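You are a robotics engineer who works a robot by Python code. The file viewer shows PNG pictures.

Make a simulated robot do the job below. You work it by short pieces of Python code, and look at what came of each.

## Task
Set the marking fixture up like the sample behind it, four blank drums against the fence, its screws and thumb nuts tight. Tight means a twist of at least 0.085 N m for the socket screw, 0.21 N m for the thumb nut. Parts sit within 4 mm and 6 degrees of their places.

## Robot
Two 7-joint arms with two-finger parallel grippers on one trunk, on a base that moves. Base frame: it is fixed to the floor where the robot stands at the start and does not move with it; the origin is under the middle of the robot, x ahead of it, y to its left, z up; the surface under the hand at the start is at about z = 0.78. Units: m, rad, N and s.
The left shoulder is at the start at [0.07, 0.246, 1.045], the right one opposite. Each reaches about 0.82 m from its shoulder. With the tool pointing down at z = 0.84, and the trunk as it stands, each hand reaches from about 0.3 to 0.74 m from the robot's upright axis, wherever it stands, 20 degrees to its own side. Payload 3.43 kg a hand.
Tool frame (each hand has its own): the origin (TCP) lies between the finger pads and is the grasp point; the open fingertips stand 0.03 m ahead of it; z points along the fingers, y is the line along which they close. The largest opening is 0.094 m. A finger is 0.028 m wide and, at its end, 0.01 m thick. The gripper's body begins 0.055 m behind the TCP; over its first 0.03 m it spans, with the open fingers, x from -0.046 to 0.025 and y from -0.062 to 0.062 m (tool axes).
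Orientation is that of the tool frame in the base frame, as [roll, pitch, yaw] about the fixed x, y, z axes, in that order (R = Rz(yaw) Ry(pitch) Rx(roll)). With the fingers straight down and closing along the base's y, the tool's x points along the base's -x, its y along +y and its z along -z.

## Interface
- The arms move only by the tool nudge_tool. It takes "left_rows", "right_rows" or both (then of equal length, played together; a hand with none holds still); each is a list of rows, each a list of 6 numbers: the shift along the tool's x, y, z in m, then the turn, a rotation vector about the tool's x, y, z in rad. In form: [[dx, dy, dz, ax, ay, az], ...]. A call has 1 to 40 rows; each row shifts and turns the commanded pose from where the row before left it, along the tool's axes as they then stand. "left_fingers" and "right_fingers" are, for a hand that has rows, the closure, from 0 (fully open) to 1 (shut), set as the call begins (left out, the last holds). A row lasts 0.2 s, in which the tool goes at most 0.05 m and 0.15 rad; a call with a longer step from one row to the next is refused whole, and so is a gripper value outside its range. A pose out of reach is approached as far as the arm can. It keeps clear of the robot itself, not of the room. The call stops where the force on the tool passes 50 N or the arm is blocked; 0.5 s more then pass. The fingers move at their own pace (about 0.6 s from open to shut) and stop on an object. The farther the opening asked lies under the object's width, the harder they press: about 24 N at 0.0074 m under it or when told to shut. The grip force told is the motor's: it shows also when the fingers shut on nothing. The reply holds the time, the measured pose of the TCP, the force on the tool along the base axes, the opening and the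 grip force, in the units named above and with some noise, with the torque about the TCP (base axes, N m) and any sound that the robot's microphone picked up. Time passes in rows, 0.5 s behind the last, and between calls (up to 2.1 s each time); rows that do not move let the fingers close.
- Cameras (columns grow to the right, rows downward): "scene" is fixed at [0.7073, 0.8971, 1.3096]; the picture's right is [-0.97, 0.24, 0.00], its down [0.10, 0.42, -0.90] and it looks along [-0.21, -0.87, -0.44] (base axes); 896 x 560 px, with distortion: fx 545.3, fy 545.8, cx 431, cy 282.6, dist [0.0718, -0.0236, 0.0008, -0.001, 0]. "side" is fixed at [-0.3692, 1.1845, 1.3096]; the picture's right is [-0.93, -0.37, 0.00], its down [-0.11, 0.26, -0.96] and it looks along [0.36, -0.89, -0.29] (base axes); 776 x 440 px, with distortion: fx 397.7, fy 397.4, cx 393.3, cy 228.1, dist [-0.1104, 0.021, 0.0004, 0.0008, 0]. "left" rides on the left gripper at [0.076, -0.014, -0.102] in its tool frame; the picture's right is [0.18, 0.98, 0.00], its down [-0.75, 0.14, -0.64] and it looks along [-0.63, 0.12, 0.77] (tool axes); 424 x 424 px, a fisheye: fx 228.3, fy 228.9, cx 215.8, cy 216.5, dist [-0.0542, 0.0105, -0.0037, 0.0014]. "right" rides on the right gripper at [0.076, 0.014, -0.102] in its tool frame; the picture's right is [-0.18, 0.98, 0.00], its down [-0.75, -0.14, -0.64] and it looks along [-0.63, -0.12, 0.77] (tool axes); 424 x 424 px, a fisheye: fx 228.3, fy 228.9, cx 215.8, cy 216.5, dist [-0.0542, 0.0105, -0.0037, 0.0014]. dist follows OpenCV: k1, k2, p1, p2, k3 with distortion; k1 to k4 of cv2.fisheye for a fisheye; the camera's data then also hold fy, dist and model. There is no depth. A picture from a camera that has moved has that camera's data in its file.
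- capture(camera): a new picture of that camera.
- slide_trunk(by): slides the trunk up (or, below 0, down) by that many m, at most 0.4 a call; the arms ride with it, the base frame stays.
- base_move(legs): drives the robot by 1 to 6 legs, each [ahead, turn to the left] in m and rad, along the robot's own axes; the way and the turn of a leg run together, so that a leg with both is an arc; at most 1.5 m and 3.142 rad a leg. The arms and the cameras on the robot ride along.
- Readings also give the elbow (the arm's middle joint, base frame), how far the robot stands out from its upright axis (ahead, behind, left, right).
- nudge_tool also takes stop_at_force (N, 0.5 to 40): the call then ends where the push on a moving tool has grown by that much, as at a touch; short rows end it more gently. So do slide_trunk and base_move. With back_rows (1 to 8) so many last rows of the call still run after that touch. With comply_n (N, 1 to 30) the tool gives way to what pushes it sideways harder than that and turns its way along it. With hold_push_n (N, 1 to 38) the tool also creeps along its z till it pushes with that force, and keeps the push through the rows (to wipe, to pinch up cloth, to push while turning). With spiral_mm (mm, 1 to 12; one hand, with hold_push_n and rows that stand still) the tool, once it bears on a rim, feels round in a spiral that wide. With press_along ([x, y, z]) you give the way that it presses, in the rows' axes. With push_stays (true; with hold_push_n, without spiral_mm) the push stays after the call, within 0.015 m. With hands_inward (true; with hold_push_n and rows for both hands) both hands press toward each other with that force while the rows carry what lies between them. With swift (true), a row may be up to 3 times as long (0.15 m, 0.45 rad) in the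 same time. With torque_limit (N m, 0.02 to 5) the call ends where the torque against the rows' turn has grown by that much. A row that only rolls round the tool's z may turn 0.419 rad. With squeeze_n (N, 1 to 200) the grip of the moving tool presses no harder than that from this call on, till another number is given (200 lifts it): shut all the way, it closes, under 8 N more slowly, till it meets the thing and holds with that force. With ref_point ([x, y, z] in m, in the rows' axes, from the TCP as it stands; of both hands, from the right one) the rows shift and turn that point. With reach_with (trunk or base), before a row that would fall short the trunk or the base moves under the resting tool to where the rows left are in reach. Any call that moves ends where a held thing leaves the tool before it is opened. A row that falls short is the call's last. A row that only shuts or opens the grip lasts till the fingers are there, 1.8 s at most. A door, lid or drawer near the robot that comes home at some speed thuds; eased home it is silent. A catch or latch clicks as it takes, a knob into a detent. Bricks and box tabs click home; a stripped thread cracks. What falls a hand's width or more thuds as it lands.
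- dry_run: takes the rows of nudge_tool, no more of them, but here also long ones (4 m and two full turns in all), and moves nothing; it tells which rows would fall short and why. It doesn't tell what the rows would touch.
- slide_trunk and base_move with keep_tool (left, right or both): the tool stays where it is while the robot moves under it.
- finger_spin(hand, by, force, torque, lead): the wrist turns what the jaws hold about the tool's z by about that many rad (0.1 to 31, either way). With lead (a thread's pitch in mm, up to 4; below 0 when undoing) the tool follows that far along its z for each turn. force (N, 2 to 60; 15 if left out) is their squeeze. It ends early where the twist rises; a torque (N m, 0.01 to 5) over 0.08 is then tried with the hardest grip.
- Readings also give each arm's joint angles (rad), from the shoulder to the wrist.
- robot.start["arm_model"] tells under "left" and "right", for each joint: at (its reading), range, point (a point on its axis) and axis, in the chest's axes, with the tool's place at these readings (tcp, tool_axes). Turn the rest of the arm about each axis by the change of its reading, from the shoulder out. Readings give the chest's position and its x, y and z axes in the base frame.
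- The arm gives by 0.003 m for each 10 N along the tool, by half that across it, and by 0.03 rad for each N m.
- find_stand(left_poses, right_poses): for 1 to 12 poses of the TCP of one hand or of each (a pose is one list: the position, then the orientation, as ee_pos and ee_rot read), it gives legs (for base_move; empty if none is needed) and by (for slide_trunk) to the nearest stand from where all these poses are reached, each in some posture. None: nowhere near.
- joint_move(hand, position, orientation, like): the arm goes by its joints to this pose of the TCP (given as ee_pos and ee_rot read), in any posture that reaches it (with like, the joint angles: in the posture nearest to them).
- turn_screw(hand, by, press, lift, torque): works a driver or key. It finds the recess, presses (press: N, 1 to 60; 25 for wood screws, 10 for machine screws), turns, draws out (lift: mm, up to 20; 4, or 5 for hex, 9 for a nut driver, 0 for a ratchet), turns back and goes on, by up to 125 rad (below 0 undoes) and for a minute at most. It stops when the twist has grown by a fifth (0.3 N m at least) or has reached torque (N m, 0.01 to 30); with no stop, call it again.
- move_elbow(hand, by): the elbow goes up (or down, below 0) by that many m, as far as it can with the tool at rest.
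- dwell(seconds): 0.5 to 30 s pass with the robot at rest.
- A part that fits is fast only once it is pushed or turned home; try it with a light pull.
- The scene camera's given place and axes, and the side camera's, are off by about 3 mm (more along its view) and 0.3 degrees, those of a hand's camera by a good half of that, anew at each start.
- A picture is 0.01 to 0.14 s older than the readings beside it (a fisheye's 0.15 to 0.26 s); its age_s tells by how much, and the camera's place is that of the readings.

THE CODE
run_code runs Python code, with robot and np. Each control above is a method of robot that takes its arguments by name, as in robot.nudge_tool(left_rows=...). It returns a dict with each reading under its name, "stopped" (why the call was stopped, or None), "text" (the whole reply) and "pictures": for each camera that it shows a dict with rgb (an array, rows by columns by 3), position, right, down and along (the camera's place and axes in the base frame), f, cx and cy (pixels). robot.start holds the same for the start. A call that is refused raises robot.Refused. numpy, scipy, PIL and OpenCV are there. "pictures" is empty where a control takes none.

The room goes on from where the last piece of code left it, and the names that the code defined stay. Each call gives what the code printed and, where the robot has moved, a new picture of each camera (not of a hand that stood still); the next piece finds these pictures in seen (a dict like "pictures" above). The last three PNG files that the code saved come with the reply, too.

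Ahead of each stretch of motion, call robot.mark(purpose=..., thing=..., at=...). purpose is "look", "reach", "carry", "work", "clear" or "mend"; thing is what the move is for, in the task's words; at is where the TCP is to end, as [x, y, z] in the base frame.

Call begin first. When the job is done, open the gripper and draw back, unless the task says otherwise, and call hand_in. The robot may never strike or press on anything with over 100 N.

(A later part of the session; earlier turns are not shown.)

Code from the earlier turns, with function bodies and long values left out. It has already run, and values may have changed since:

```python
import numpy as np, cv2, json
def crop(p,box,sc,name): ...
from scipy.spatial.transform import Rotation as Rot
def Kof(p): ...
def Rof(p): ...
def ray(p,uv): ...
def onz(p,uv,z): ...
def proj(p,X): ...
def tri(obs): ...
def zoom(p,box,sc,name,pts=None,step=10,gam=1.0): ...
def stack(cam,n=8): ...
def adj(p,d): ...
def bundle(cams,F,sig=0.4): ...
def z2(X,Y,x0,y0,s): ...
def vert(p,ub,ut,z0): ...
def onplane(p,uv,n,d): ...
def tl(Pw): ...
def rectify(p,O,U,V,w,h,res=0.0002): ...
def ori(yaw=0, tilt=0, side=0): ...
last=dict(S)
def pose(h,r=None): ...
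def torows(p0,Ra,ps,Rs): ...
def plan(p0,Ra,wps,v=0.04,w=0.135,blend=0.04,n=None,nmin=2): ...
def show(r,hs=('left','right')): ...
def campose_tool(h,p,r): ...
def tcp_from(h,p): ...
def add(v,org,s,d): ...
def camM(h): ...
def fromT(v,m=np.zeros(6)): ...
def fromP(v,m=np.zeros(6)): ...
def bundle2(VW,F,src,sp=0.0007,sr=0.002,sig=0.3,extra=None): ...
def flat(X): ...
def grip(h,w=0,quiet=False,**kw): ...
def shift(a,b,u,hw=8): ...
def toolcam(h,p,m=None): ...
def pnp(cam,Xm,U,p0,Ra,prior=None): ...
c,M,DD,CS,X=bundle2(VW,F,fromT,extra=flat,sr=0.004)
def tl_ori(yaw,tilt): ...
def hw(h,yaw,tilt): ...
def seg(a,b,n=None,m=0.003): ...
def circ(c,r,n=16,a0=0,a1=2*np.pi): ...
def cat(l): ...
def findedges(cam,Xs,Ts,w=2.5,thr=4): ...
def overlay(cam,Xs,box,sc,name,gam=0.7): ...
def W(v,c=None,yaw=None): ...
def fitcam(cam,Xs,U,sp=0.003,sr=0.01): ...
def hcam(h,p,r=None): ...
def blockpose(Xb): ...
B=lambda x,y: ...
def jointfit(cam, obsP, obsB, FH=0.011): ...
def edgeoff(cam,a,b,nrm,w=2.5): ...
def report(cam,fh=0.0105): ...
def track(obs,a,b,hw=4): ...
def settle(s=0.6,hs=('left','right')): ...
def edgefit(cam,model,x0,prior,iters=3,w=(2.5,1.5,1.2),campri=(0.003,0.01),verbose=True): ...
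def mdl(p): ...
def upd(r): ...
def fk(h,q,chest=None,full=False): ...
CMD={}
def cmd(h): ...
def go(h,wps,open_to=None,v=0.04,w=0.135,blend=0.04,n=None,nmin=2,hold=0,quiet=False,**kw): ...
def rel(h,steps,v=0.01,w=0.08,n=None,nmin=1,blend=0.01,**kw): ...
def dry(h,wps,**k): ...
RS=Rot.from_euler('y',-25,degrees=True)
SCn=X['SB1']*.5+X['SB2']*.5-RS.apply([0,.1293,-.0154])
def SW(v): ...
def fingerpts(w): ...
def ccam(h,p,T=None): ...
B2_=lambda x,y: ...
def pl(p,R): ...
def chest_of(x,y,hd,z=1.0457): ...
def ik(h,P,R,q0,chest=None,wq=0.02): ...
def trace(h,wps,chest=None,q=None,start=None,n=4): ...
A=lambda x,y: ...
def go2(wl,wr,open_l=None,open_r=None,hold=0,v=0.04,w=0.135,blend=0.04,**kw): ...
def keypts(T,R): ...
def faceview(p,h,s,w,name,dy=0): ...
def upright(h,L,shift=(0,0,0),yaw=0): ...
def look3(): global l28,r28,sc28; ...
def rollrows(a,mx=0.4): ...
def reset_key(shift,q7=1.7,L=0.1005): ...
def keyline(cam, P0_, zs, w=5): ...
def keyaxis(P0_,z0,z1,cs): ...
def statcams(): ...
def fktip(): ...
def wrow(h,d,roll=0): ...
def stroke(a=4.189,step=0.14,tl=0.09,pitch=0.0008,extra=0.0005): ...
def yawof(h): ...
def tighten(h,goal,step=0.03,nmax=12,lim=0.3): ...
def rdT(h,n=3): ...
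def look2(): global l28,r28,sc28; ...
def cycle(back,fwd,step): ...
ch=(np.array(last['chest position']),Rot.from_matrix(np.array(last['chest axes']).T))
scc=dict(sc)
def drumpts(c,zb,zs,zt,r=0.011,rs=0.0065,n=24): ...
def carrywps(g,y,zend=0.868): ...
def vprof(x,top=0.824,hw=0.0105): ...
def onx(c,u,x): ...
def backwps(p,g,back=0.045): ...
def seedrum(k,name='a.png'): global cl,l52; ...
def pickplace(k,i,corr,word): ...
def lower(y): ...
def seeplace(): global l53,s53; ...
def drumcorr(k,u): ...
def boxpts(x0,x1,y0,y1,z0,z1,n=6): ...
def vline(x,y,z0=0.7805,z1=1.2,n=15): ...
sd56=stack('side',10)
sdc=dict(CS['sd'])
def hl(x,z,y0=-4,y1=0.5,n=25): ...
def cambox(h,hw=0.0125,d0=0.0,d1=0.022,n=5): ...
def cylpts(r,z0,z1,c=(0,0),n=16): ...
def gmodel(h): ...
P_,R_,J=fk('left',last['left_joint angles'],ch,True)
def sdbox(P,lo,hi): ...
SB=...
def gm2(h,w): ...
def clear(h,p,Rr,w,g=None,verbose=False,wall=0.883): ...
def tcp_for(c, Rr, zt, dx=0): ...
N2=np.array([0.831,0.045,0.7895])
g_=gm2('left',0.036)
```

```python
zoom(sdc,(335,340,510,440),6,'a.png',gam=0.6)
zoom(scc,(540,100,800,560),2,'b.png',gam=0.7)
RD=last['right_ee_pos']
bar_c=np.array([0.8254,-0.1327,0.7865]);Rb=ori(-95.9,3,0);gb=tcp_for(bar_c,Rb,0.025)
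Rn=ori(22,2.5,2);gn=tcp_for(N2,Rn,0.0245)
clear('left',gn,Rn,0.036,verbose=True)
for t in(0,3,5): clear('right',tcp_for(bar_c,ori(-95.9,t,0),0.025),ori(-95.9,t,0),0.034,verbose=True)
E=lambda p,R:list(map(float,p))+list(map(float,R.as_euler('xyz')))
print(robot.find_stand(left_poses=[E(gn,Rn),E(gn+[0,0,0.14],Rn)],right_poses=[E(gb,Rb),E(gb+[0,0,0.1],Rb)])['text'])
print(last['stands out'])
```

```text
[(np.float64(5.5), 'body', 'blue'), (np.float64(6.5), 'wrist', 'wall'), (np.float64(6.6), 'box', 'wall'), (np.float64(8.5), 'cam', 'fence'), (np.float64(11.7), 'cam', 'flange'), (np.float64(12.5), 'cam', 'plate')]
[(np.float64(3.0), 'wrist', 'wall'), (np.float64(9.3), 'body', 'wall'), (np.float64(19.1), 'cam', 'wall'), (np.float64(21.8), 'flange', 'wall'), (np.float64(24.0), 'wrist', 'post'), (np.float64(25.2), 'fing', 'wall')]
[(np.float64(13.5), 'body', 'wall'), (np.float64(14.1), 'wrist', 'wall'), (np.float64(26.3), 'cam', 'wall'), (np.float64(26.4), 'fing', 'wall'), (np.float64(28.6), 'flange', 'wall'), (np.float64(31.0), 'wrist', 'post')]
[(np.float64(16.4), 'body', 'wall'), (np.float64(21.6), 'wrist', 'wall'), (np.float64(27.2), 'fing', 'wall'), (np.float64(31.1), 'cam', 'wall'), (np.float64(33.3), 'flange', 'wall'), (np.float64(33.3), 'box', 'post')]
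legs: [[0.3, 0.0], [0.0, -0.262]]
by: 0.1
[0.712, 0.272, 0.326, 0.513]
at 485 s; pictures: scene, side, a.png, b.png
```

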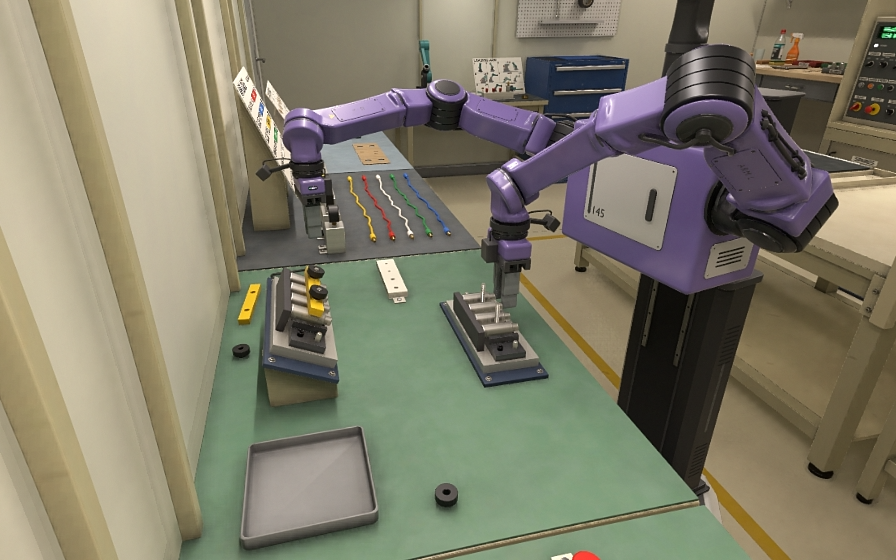

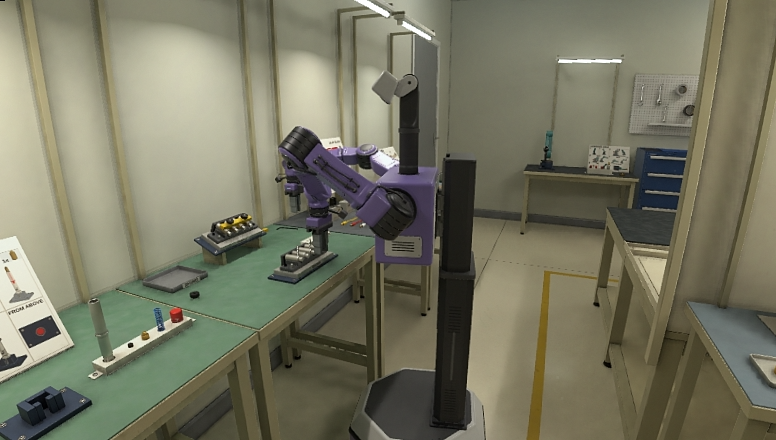

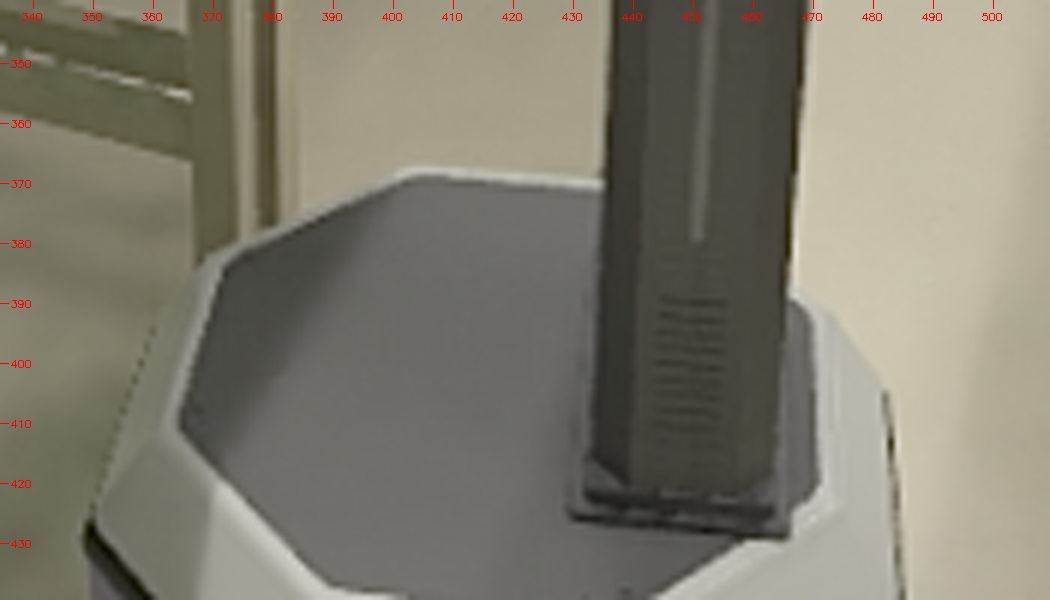

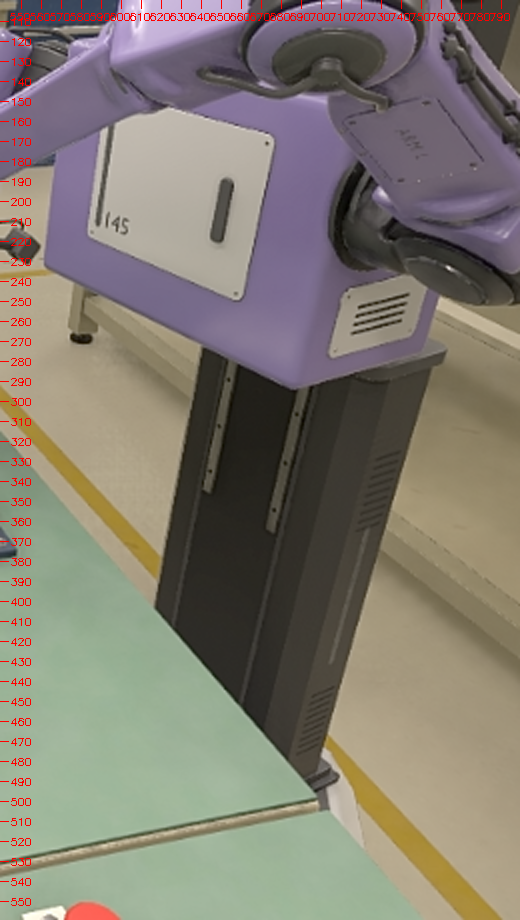

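```python
Rh=Rot.from_euler('z',0.231)
X,e=tri([(scc,(688,294.5)),(sdc,(375.5,262.5))]);print('chest corner',X,Rh.inv().apply(X),e)
print('far corner',Rh.inv().apply(onz(scc,(562,232),X[2])))
for z in (0.15,0.2,0.25):
    print(z,[Rh.inv().apply(onz(sdc,u,z))[:2].round(3) for u in [(349,427),(361,392),(482,404)]])
for z in (0.25,0.28,0.31):
    print(z,[Rh.inv().apply(onz(sdc,u,z))[:2].round(3) for u in [(364,411),(371.5,383.5),(403,368.5),(471,421),(389,437.5)]])
print('rear legs',onz(sdc,(288,366),0),onz(sdc,(297,358),0))
for u in[(366.5,350),(373.5,350),(376.5,350)]:
    d=ray(sdc,u)[0];o=np.array(sdc['position']);print(u,[(o+d*(y-o[1])/d[1]).round(3) for y in(-0.23,-0.27)])
def stand(legs,p=(0.0007,0.0018,0.231)):
    x,y,h=p;out=[]
    for a,t in legs:
        for i in range(20): x+=a/20*np.cos(h+t/40);y+=a/20*np.sin(h+t/40);h+=t/20;out.append((x,y,h))
    return np.array(out)
for legs in ([[0.1,0.38],[0.115,-0.7]],[[0.07,0.3],[0.09,0],[0.055,-0.62]]):
    S_=stand(legs);print(S_[-1],'leg dist',np.hypot(S_[:,0]-0.31,S_[:,1]+0.24).min(),np.hypot(S_[:,0]-0.31,S_[:,1]-0.44).min())
    c2=chest_of(*S_[-1])
    trace('left',[(np.array([0.6,0.1,1.03]),ori(10,0,0)),(gn+[0,0,0.15],Rn),(gn,Rn)],c2)
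    trace('right',[(pose('right')[0],pose('right')[1]),(gb+[0,0,0.06],Rb),(gb,Rb)],c2)
```

```text
chest corner [0.0832 0.1888 0.8765] [0.1242 0.1647 0.8765] [array([0. , 0.2]), array([ 0. , -0.1])]
far corner [ 0.1193 -0.1685  0.8765]
0.15 [array([0.26 , 0.073]), array([ 0.26 , -0.134]), array([-0.253, -0.128])]
0.2 [array([0.245, 0.123]), array([ 0.244, -0.075]), array([-0.246, -0.069])]
0.25 [array([0.23 , 0.173]), array([ 0.229, -0.016]), array([-0.239, -0.01 ])]
0.25 [array([0.195, 0.086]), array([ 0.199, -0.073]), array([ 0.085, -0.19 ]), array([-0.195,  0.084]), array([0.084, 0.199])]
0.28 [array([0.187, 0.119]), array([ 0.191, -0.036]), array([ 0.08, -0.15]), array([-0.192,  0.117]), array([0.079, 0.229])]
0.31 [array([0.179, 0.152]), array([0.182, 0.001]), array([ 0.075, -0.109]), array([-0.189,  0.149]), array([0.074, 0.258])]
rear legs [ 0.8227 -0.2695  0.    ] [ 0.82   -0.3504  0.    ]
(366.5, 350) [array([ 0.329, -0.23 ,  0.253]), array([ 0.349, -0.27 ,  0.223])]
(373.5, 350) [array([ 0.293, -0.23 ,  0.262]), array([ 0.312, -0.27 ,  0.232])]
(376.5, 350) [array([ 0.278, -0.23 ,  0.266]), array([ 0.297, -0.27 ,  0.236])]
[ 0.2003  0.0715 -0.089 ] leg dist 0.3302567540523131 0.38449100609656256
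left [0.6  0.1  1.03] err mm 0.0 worst 0.0 ang 0.000 [ 2.66  0.42  0.96  1.92 -0.19 -1.57  1.78] elbow [0.45 0.39 1.28]
left [0.8299 0.0441 0.964 ] err mm 0.0 worst 0.0 ang 0.000 [ 2.06 -0.08  0.85  0.77 -0.21 -1.77  1.64] elbow [0.55 0.24 1.16]
left [0.8299 0.0441 0.814 ] err mm 0.0 worst 0.0 ang 0.000 [ 1.85 -0.08  0.76  0.86 -0.42 -1.41  1.56] elbow [0.57 0.24 1.1 ]
right [ 0.6887 -0.2643  0.902 ] err mm 0.0 worst 0.0 ang 0.000 [ 2.19  0.96  0.93  1.76  1.38  1.68 -0.08] elbow [ 0.39 -0.42  1.14]
right [ 0.8241 -0.1327  0.8715] err mm 0.0 worst 0.0 ang 0.000 [ 1.88  0.35  1.06  1.1   1.52  1.57 -1.39] elbow [ 0.52 -0.28  1.12]
right [ 0.8241 -0.1327  0.8115] err mm 0.0 worst 0.0 ang 0.000 [ 1.77  0.34  1.06  1.09  1.51  1.46 -1.33] elbow [ 0.52 -0.28  1.09]
[ 0.1959  0.0852 -0.089 ] leg dist 0.3446250402451307 0.3727357770744956
left [0.6  0.1  1.03] err mm 0.0 worst 0.0 ang 0.000 [ 2.64  0.38  0.97  1.88 -0.18 -1.57  1.78] elbow [0.45 0.39 1.28]
left [0.8299 0.0441 0.964 ] err mm 0.0 worst 0.0 ang 0.000 [ 2.01 -0.14  0.86  0.64 -0.18 -1.83  1.65] elbow [0.55 0.24 1.15]
left [0.8299 0.0441 0.814 ] err mm 0.0 worst 0.0 ang 0.000 [ 1.81 -0.14  0.76  0.75 -0.39 -1.46  1.55] elbow [0.57 0.24 1.09]
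right [ 0.6887 -0.2643  0.902 ] err mm 0.0 worst 0.0 ang 0.000 [ 2.19  0.97  0.92  1.72  1.38  1.68 -0.13] elbow [ 0.39 -0.41  1.14]
right [ 0.8241 -0.1327  0.8715] err mm 0.0 worst 0.0 ang 0.000 [ 1.87  0.36  1.06  1.07  1.53  1.58 -1.42] elbow [ 0.51 -0.27  1.12]
right [ 0.8241 -0.1327  0.8115] err mm 0.0 worst 0.0 ang 0.000 [ 1.77  0.35  1.05  1.06  1.51  1.47 -1.37] elbow [ 0.52 -0.27  1.09]
at 485 s; pictures: none, as the robot has not moved
```

```python
robot.mark(purpose='clear',thing='drums',at=[0.40,0.12,1.02])
p,Rr=cmd('left')
r=go('left',[(p+[-0.012,0,0.004],Rr),(np.array([0.352,0.065,0.93]),ori(8)),(np.array([0.40,0.12,1.02]),ori(38))],open_to=0.036,blend=0.01,hold=1)
l57=stack('left');zoom(l57,(60,40,360,260),3,'a.png',gam=0.7)
robot.mark(purpose='reach',thing='clamp bar and far thumb nut (step closer)',at=[0.62,0.06,1.02])
r=upd(robot.base_move(legs=[[0.1,0.38],[0.115,-0.7]],keep_tool='right'));CMD.clear();show(r);print(r['robot x, y, heading'],r['chest position'])
```

```text
left p [0.3981 0.119  1.0175] z [ 0.007 -0.006 -1.   ] x [-0.786 -0.618 -0.002] F [0.2, -0.7, 0.0] T [0.0, 0.0, 0.01] w 0.0362 g 0.0 q [2.62, 0.258, 0.934, 1.778, -0.15, -1.508, 1.89]
t 486.7 stopped None ["left joints allow a turn about the tool's z of: [6.109, -1.571]"]
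left p [0.6153 0.0685 1.0179] z [ 0.008 -0.001 -1.   ] x [-0.935 -0.356 -0.007] F [0.4, -0.4, -0.8] T [0.0, 0.0, -0.04] w 0.0362 g 0.0 q [2.621, 0.255, 0.935, 1.773, -0.15, -1.518, 1.892]
right p [ 0.6892 -0.2611  0.9007] z [-0.002 -0.001 -1.   ] x [ 0.99   0.144 -0.002] F [-0.1, 0.1, 0.4] T [0.0, -0.03, 0.0] w 0.0192 g 0.0 q [2.286, 0.915, 0.803, 1.733, 1.477, 1.621, -0.086]
t 496.6 stopped None []
[0.199, 0.0721, -0.074] [0.1973, 0.0708, 1.0407]
at 497 s; pictures: scene, right, left, side, a.png
```

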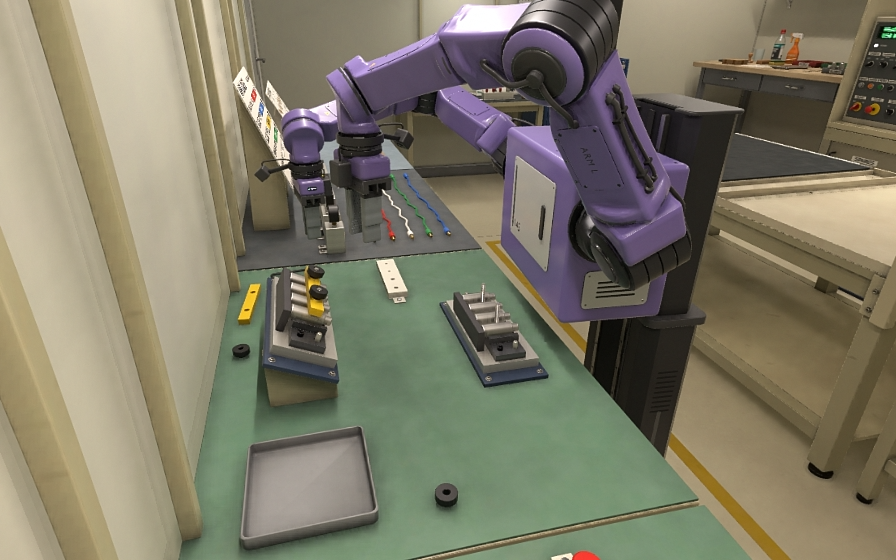

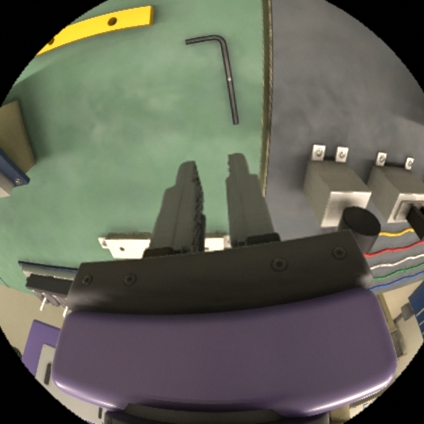

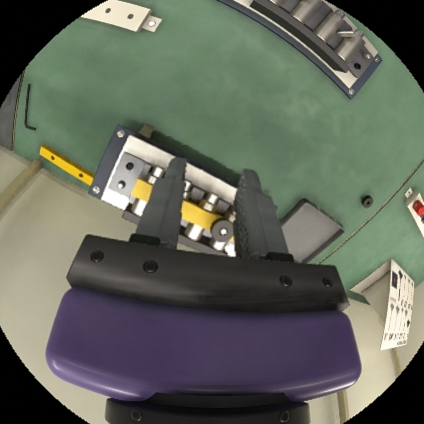

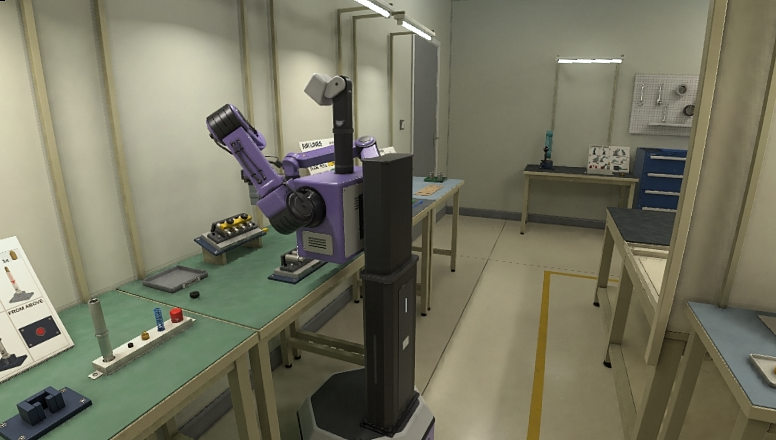

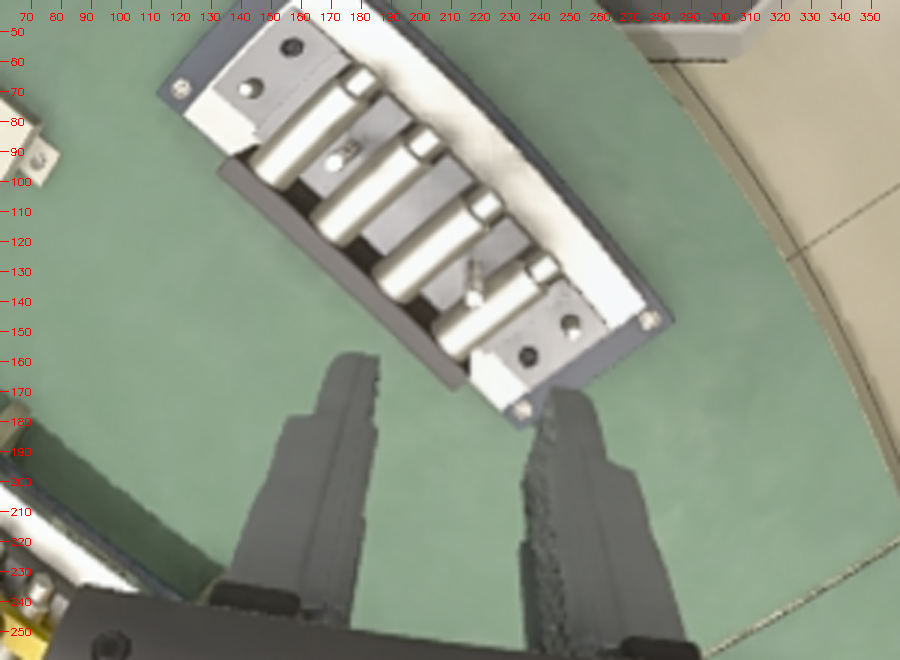

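```python
robot.mark(purpose='reach',thing='clamp bar (right hand), far thumb nut (left hand)',at=gb.tolist())
wl=[(np.array([0.79,0.05,1.02]),Rn),(np.array([0.818,0.044,0.965]),Rn)]
wr=[(np.array([0.78,-0.17,0.91]),ori(-115,3,0)),(gb+[-0.003,0,0.045],Rb)]
r=go2(wl,wr,open_r=0.034,hold=3,blend=0.02)
r58=stack('right');l58=stack('left');s58=stack('scene');scc['rgb']=s58['rgb']
def barpts(c,yaw,zt=0.792,L=0.076,Wd=0.0105,hr=0.0045):
    a=np.linspace(0,2*np.pi,10,endpoint=False)
    P=[[s*Wd,y,0] for s in(1,-1) for y in np.linspace(-L,L,13)]+[[hr*np.cos(t),s*0.038+hr*np.sin(t),0] for s in(1,-1) for t in a]
    return np.array([c[0],c[1],zt])+Rot.from_euler('z',yaw,degrees=True).apply(P)
cr=ccam('right',r58,pose('right'));cl=ccam('left',l58,pose('left'))
zoom(r58,(130,10,310,260),4,'a.png',pts=proj(cr,barpts(bar_c,-5.9)))
zoom(l58,(100,40,330,260),4,'b.png',pts=proj(cl,np.r_[[[0.831,0.045,0.794]],[SW(v) for v in([0.0545,-0.14,-0.018],[0.044,-0.0755,0.0355],[0.048,-0.113,0])]]),gam=0.7)
print(cmd('left')[0],cmd('right')[0])
```

```text
left p [0.8173 0.044  0.9628] z [ 0.044  0.033 -0.998] x [-0.928 -0.369 -0.053] F [0.2, 0.8, 0.3] T [0.04, -0.02, 0.01] w 0.0362 g 0.1 q [2.077, -0.129, 0.796, 0.74, -0.127, -1.773, 1.616]
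right p [ 0.8212 -0.1329  0.8559] z [ 0.055  0.003 -0.998] x [0.105 0.994 0.009] F [-1.0, 0.5, -0.4] T [0.0, 0.02, 0.0] w 0.0335 g 0.1 q [1.902, 0.353, 0.983, 1.103, 1.609, 1.511, -1.379]
t 499.7 stopped None ["left joints allow a turn about the tool's z of: [5.061, -1.571]", "right joints allow a turn about the tool's z of: [4.363, -1.571]"]
[0.818 0.044 0.965] [ 0.8211 -0.1327  0.8565]
at 500 s; pictures: scene, right, left, side, a.png, b.png
```

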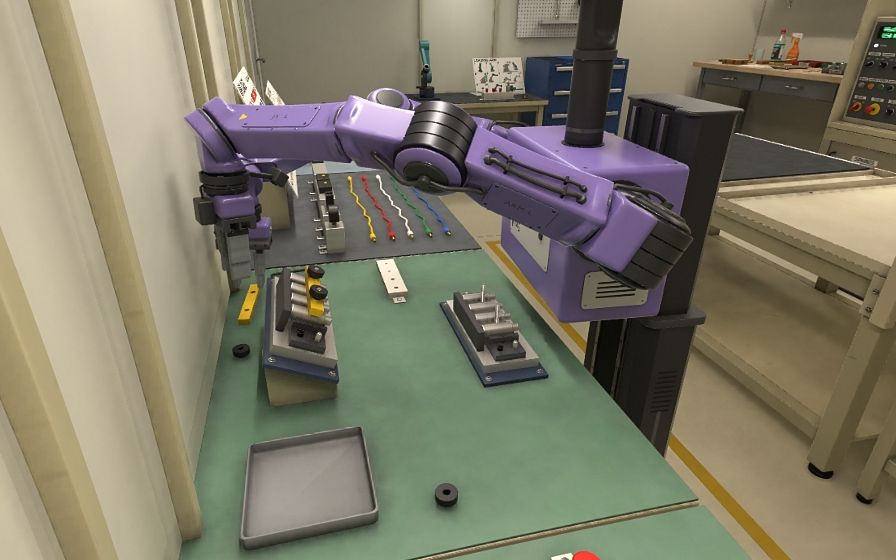

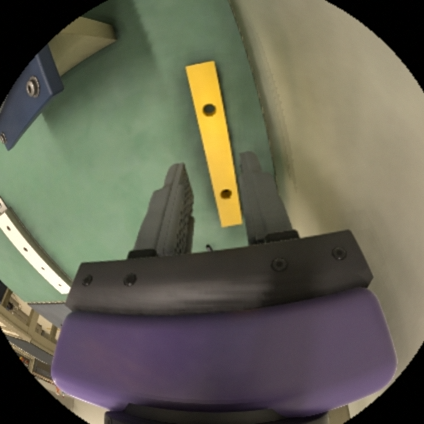

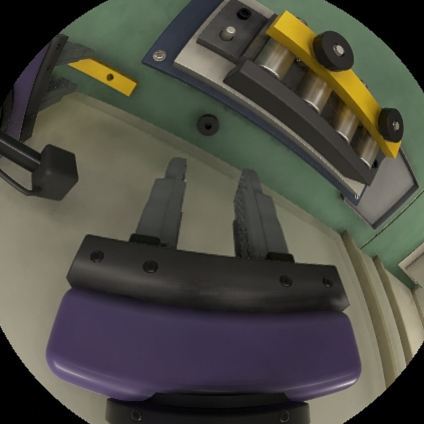

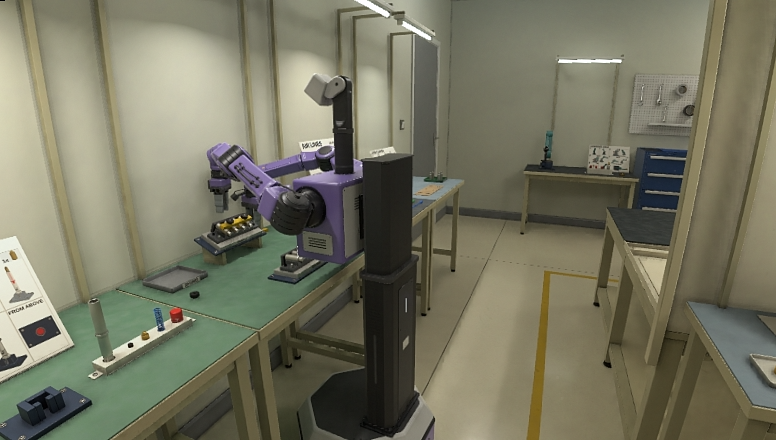

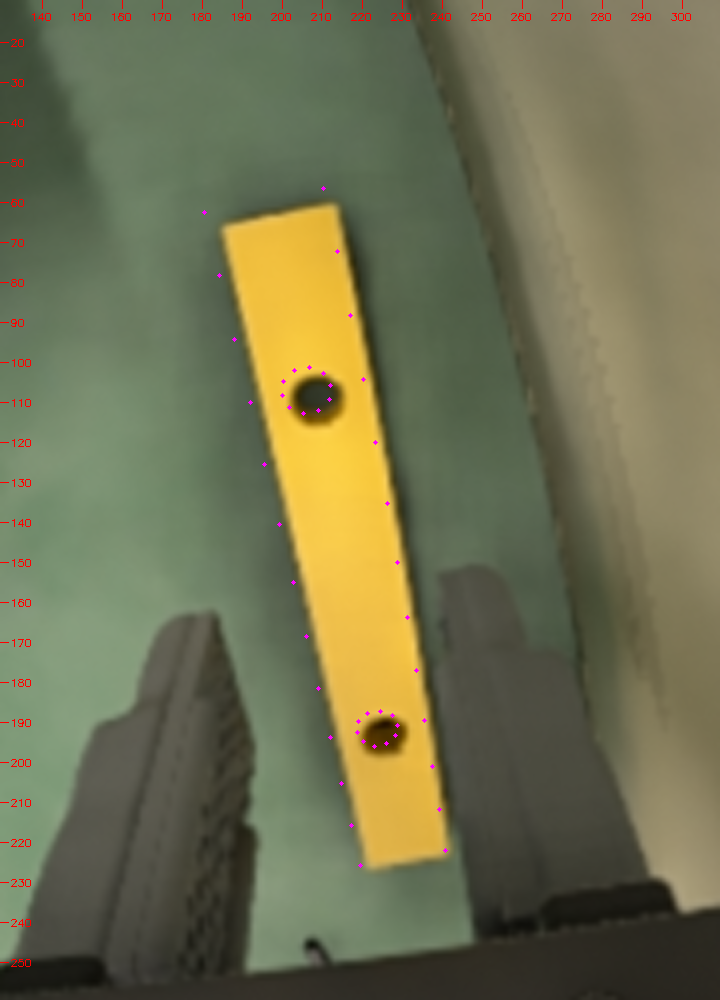

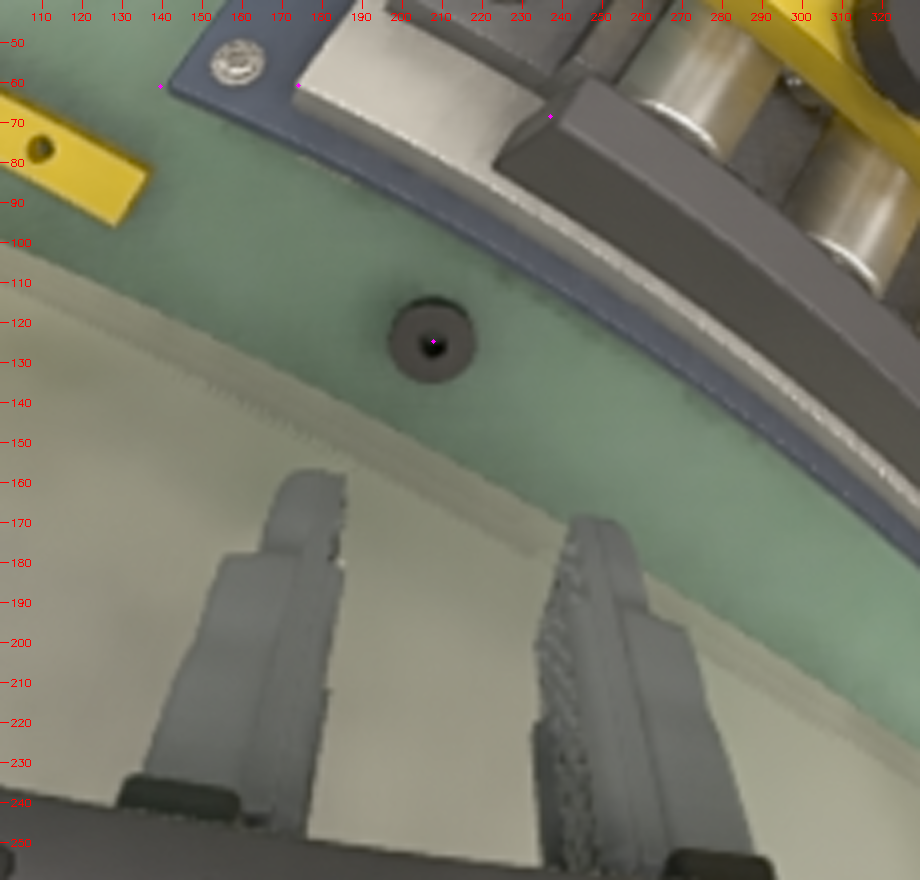

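```python
Ub=[(208.5,109.3),(225.5,193.3),(185,66),(213.5,60),(221,226.7),(242,222.7)]
for z in(0.790,0.792,0.794):
    X=np.array([onz(cr,u,z) for u in Ub]);d=X[0]-X[1]
    print(z,'centre',(X[0]+X[1])/2,X[2:].mean(0),'span',np.linalg.norm(d),'yaw',np.degrees(np.arctan2(-d[0],d[1])),'len',np.linalg.norm(X[2]-X[4]),np.linalg.norm(X[3]-X[5]),'w',np.linalg.norm(X[2]-X[3]),np.linalg.norm(X[4]-X[5]))
print(tri([(cr,Ub[0]),(cl,(109.5,76.3)),(scc,(246.3,309.2))]))
print('nut',tri([(cl,(207.5,125.3)),(scc,(240.5,347.8))]))
print('hole d',np.linalg.norm(onz(cr,(201.8,110.5),0.792)-onz(cr,(215.2,108),0.792)))
zoom(l58,(190,108,226,144),22,'a.png',gam=0.5,step=5)
```

```text
0.79 centre [ 0.8263 -0.1357  0.79  ] [ 0.8266 -0.1359  0.79  ] span 0.0767882097347331 yaw -6.064086965939202 len 0.15193961357695296 0.15182766252685703 w 0.020387557430213078 0.021180249728675653
0.792 centre [ 0.8264 -0.1348  0.792 ] [ 0.8267 -0.1351  0.792 ] span 0.0758777155467453 yaw -6.064086965939178 len 0.15013803315770852 0.1500274095351019 w 0.02014581781144081 0.020929110988174845
0.794 centre [ 0.8265 -0.1339  0.794 ] [ 0.8268 -0.1342  0.794 ] span 0.0749672213587575 yaw -6.064086965939239 len 0.1483364527384641 0.1482271565433467 w 0.019904078192668654 0.020677972247674134
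(array([ 0.8297, -0.0973,  0.7926]), [array([-0.9,  0.7]), array([-0. ,  0.3]), array([-0.2,  0.1])])
nut (array([0.8313, 0.045 , 0.7946]), [array([ 0.1, -0.1]), array([-0.1,  0. ])])
hole d 0.009921597369298176
at 500 s; pictures: a.png
```

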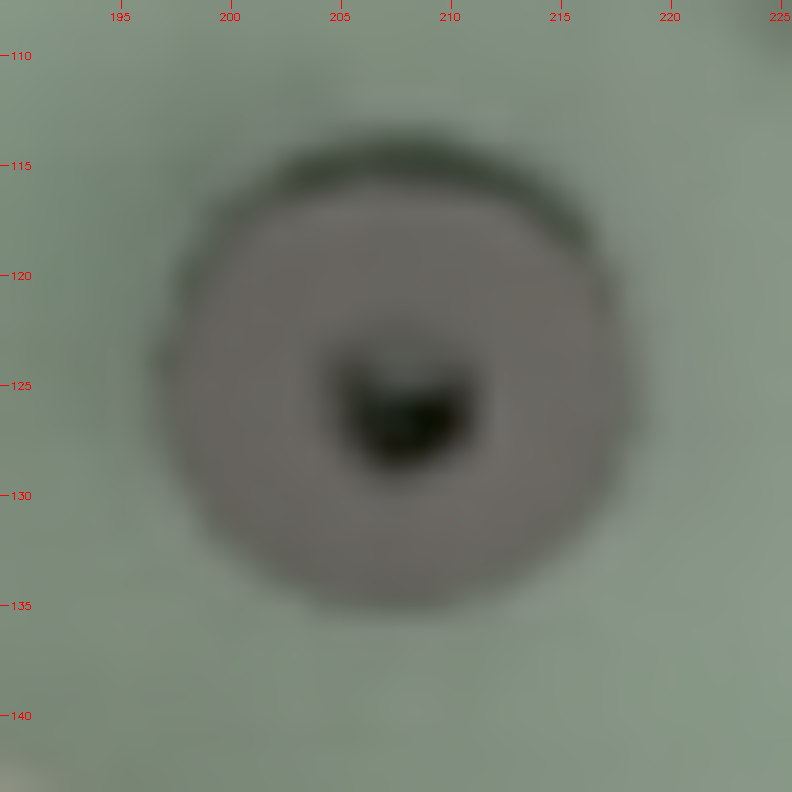

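```python
bar_c=np.array([0.8264,-0.1349,0.7865]);Rb=ori(-96.06,3,0);gb=tcp_for(bar_c,Rb,0.027)
p,Rr=cmd('right');off=p-pose('right')[0];print(off)
r=go('right',[(gb+off+[-0.0005,0,0.016],Rb)],v=0.012)
r=go('right',[(gb+off,Rb)],v=0.005,stop_at_force=3)
r59=stack('right');cr=ccam('right',r59,pose('right'))
zoom(r59,(130,40,310,260),4,'a.png',pts=proj(cr,barpts(bar_c,-6.06,L=0.075,Wd=0.01)))
```

```text
[-0.0001  0.0002  0.0006]
right p [ 0.8235 -0.1343  0.8301] z [ 0.055  0.003 -0.998] x [0.105 0.994 0.009] F [1.2, -0.1, 0.3] T [0.03, -0.03, 0.01] w 0.0335 g 0.0 q [1.85, 0.346, 0.981, 1.086, 1.602, 1.464, -1.361]
t 501.2 stopped None ["right joints allow a turn about the tool's z of: [4.363, -1.571]"]
right p [ 0.8261 -0.1354  0.8148] z [ 0.055  0.003 -0.998] x [0.105 0.994 0.009] F [0.1, -0.7, -0.5] T [0.0, 0.0, -0.01] w 0.0335 g 0.0 q [1.817, 0.335, 0.981, 1.065, 1.6, 1.44, -1.356]
t 502.8 stopped None ["right joints allow a turn about the tool's z of: [4.363, -1.571]"]
at 503 s; pictures: scene, right, side, a.png
```

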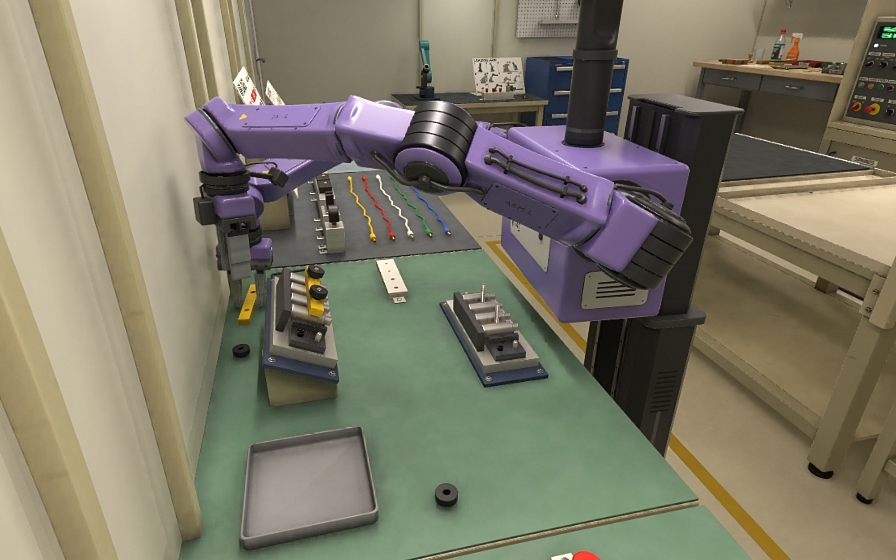

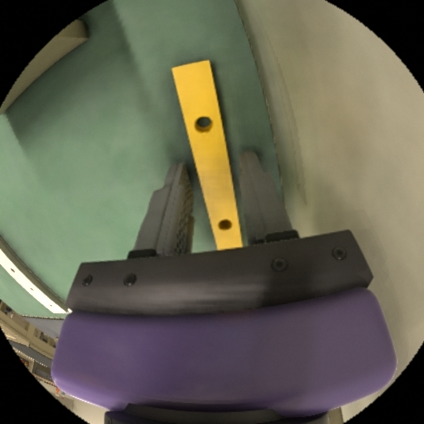

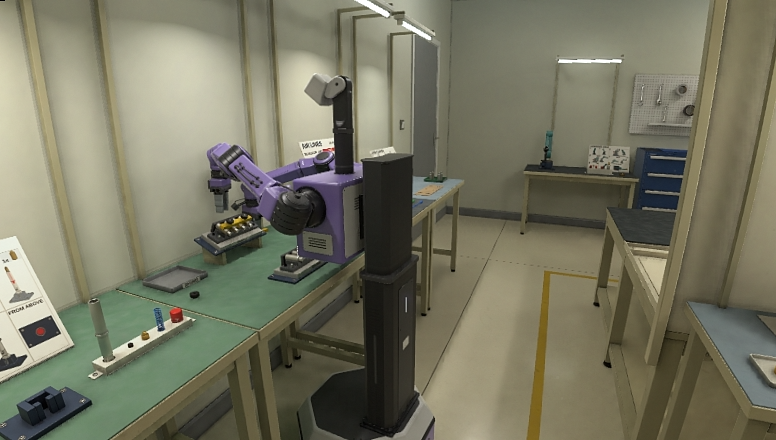

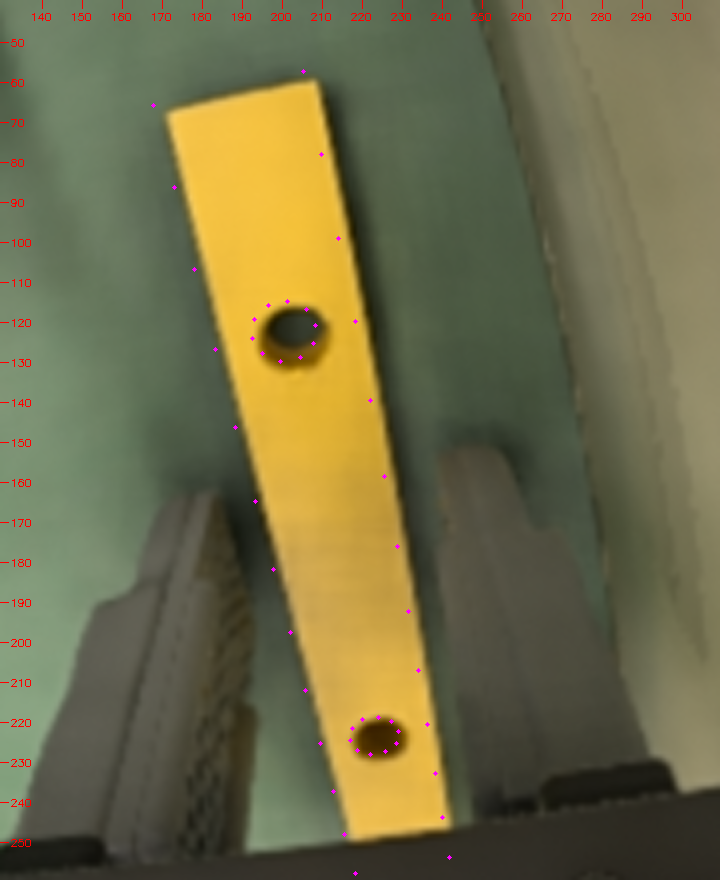

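```python
r=rel('right',[([0,0,-0.0015],0)],v=0.002,stop_at_force=3,quiet=True)
r=grip('right',0)
assert 0.017<r['right_width']<0.023
robot.mark(purpose='carry',thing='clamp bar',at=[0.62,-0.17,0.95])
p,Rr=cmd('right')
r=go('right',[(p+[-0.004,0,0.02],Rr),(p+[-0.03,-0.008,0.04],Rr)],v=0.012,hold=1)
r60=stack('right');tcr=toolcam('right',r60)
BT=Rot.from_euler('z',90,degrees=True).apply(barpts((0,0),0,zt=0.0215,L=0.075,Wd=0.01))
zoom(r60,(130,40,310,260),4,'a.png',pts=proj(tcr,BT))
```

```text
right p [ 0.8245 -0.1351  0.8132] z [ 0.055  0.003 -0.998] x [0.105 0.994 0.009] F [0.0, -0.3, 0.9] T [-0.01, -0.01, 0.01] w 0.0197 g 24.2 q [1.815, 0.337, 0.981, 1.063, 1.6, 1.438, -1.358]
t 504.2 stopped None ["right joints allow a turn about the tool's z of: [4.363, -1.571]"]
right p [ 0.7947 -0.1425  0.8524] z [ 0.055  0.003 -0.998] x [0.105 0.994 0.009] F [0.0, -0.2, 0.0] T [-0.03, 0.01, 0.0] w 0.0197 g 24.0 q [1.946, 0.45, 0.974, 1.279, 1.578, 1.471, -1.293]
t 506.0 stopped None ["right joints allow a turn about the tool's z of: [4.189, -1.571]"]
at 506 s; pictures: scene, right, side, a.png
```

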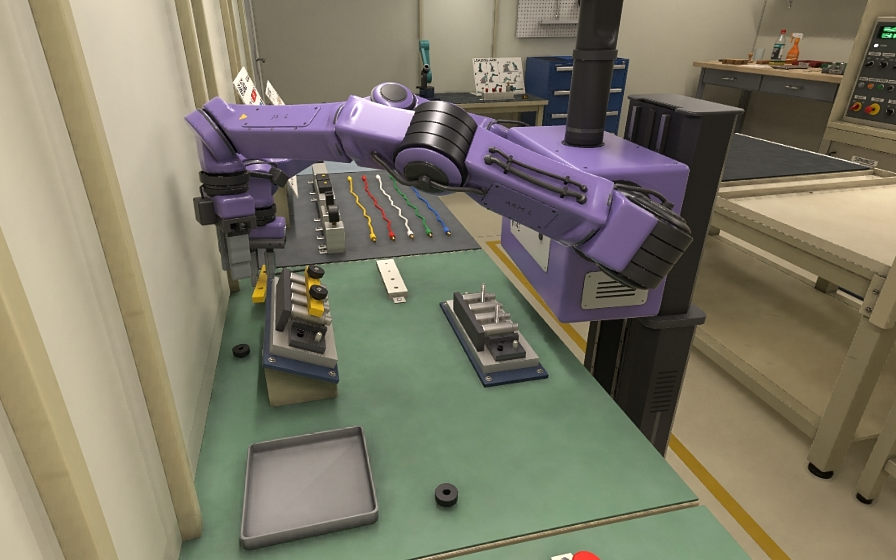

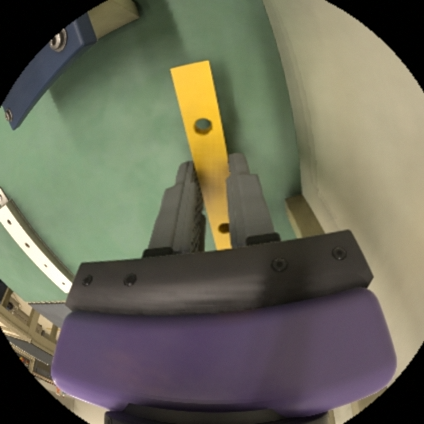

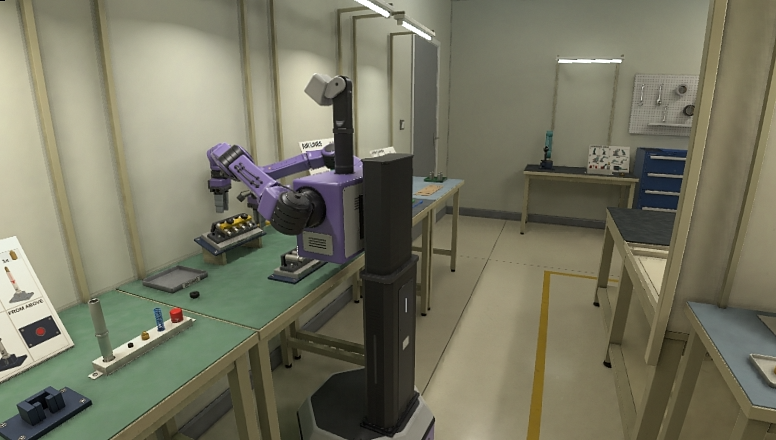

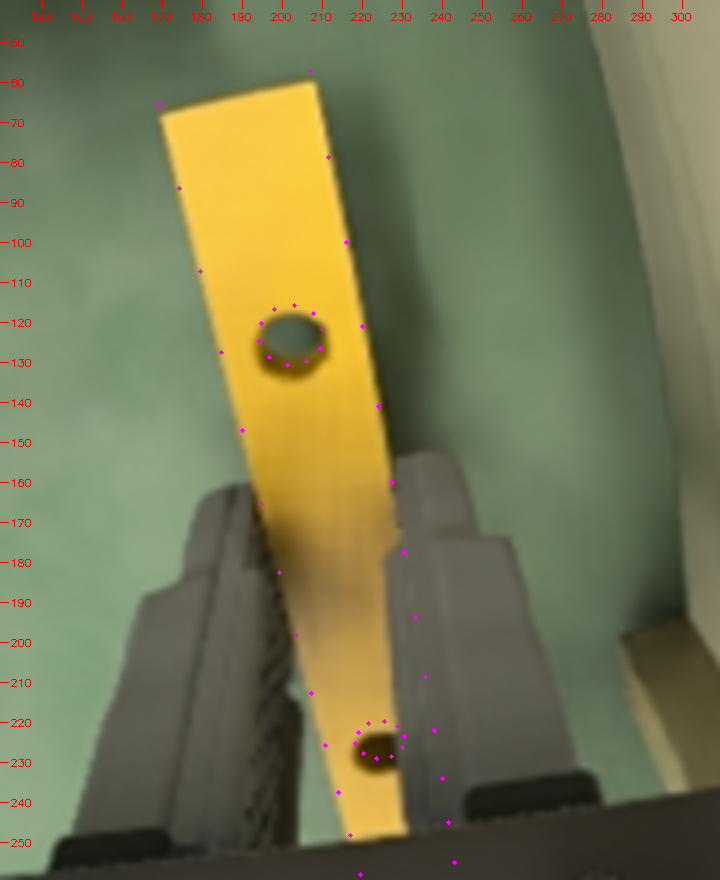

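```python
robot.mark(purpose='carry',thing='clamp bar',at=[0.59,-0.10,0.97])
p,Rr=cmd('right')
r=go('right',[(np.array([0.72,-0.16,0.93]),ori(-95,1,0)),(np.array([0.59,-0.10,0.97]),ori(-90,0,0))],v=0.03)
N2=np.array([0.8313,0.045,0.7895]);gn=tcp_for(N2,Rn,0.0245);print(gn)
for dz in(0.15,0.1,0.07,0.04,0.02,0): clear('left',gn+[-0.001,0,dz],Rn,0.036,verbose=True)
s61=stack('scene');scc['rgb']=s61['rgb'];p,Rr=pose('left')
zoom(scc,(170,90,310,300),5,'a.png',gam=0.8,pts=proj(scc,p+Rr.apply(np.vstack(list(gm2('left',0.036).values())))))
```

```text
right p [ 0.5918 -0.0979  0.9706] z [-0.002  0.002 -1.   ] x [0.001 1.    0.002] F [-0.1, -0.2, -1.3] T [0.01, 0.04, -0.01] w 0.0197 g 24.2 q [2.398, 0.763, 1.059, 2.066, 1.613, 1.696, -1.051]
t 508.8 stopped None ["right joints allow a turn about the tool's z of: [4.014, -1.92]"]
[0.8302 0.0441 0.814 ]
[(np.float64(7.2), 'wrist', 'wall'), (np.float64(7.3), 'box', 'wall'), (np.float64(15.8), 'body', 'wall'), (np.float64(22.4), 'flange', 'wall'), (np.float64(27.7), 'fing', 'wall'), (np.float64(57.2), 'fing', 'plate')]
[(np.float64(7.2), 'wrist', 'wall'), (np.float64(7.3), 'box', 'wall'), (np.float64(15.8), 'body', 'wall'), (np.float64(22.4), 'flange', 'wall'), (np.float64(26.7), 'fing', 'blue'), (np.float64(27.7), 'fing', 'wall')]
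[(np.float64(7.2), 'wrist', 'wall'), (np.float64(7.3), 'box', 'wall'), (np.float64(15.8), 'body', 'wall'), (np.float64(21.9), 'fing', 'blue'), (np.float64(22.4), 'flange', 'wall'), (np.float64(27.7), 'fing', 'wall')]
[(np.float64(7.2), 'wrist', 'wall'), (np.float64(7.3), 'box', 'wall'), (np.float64(15.8), 'body', 'wall'), (np.float64(19.6), 'fing', 'blue'), (np.float64(22.4), 'flange', 'wall'), (np.float64(23.5), 'cam', 'fence')]
[(np.float64(7.2), 'wrist', 'wall'), (np.float64(7.3), 'box', 'wall'), (np.float64(10.6), 'body', 'blue'), (np.float64(11.6), 'cam', 'fence'), (np.float64(15.8), 'body', 'wall'), (np.float64(15.9), 'body', 'plate')]
[(np.float64(4.9), 'body', 'blue'), (np.float64(7.2), 'wrist', 'wall'), (np.float64(7.3), 'box', 'wall'), (np.float64(8.1), 'cam', 'fence'), (np.float64(11.3), 'cam', 'flange'), (np.float64(12.0), 'body', 'plate')]
at 509 s; pictures: scene, right, side, a.png
```

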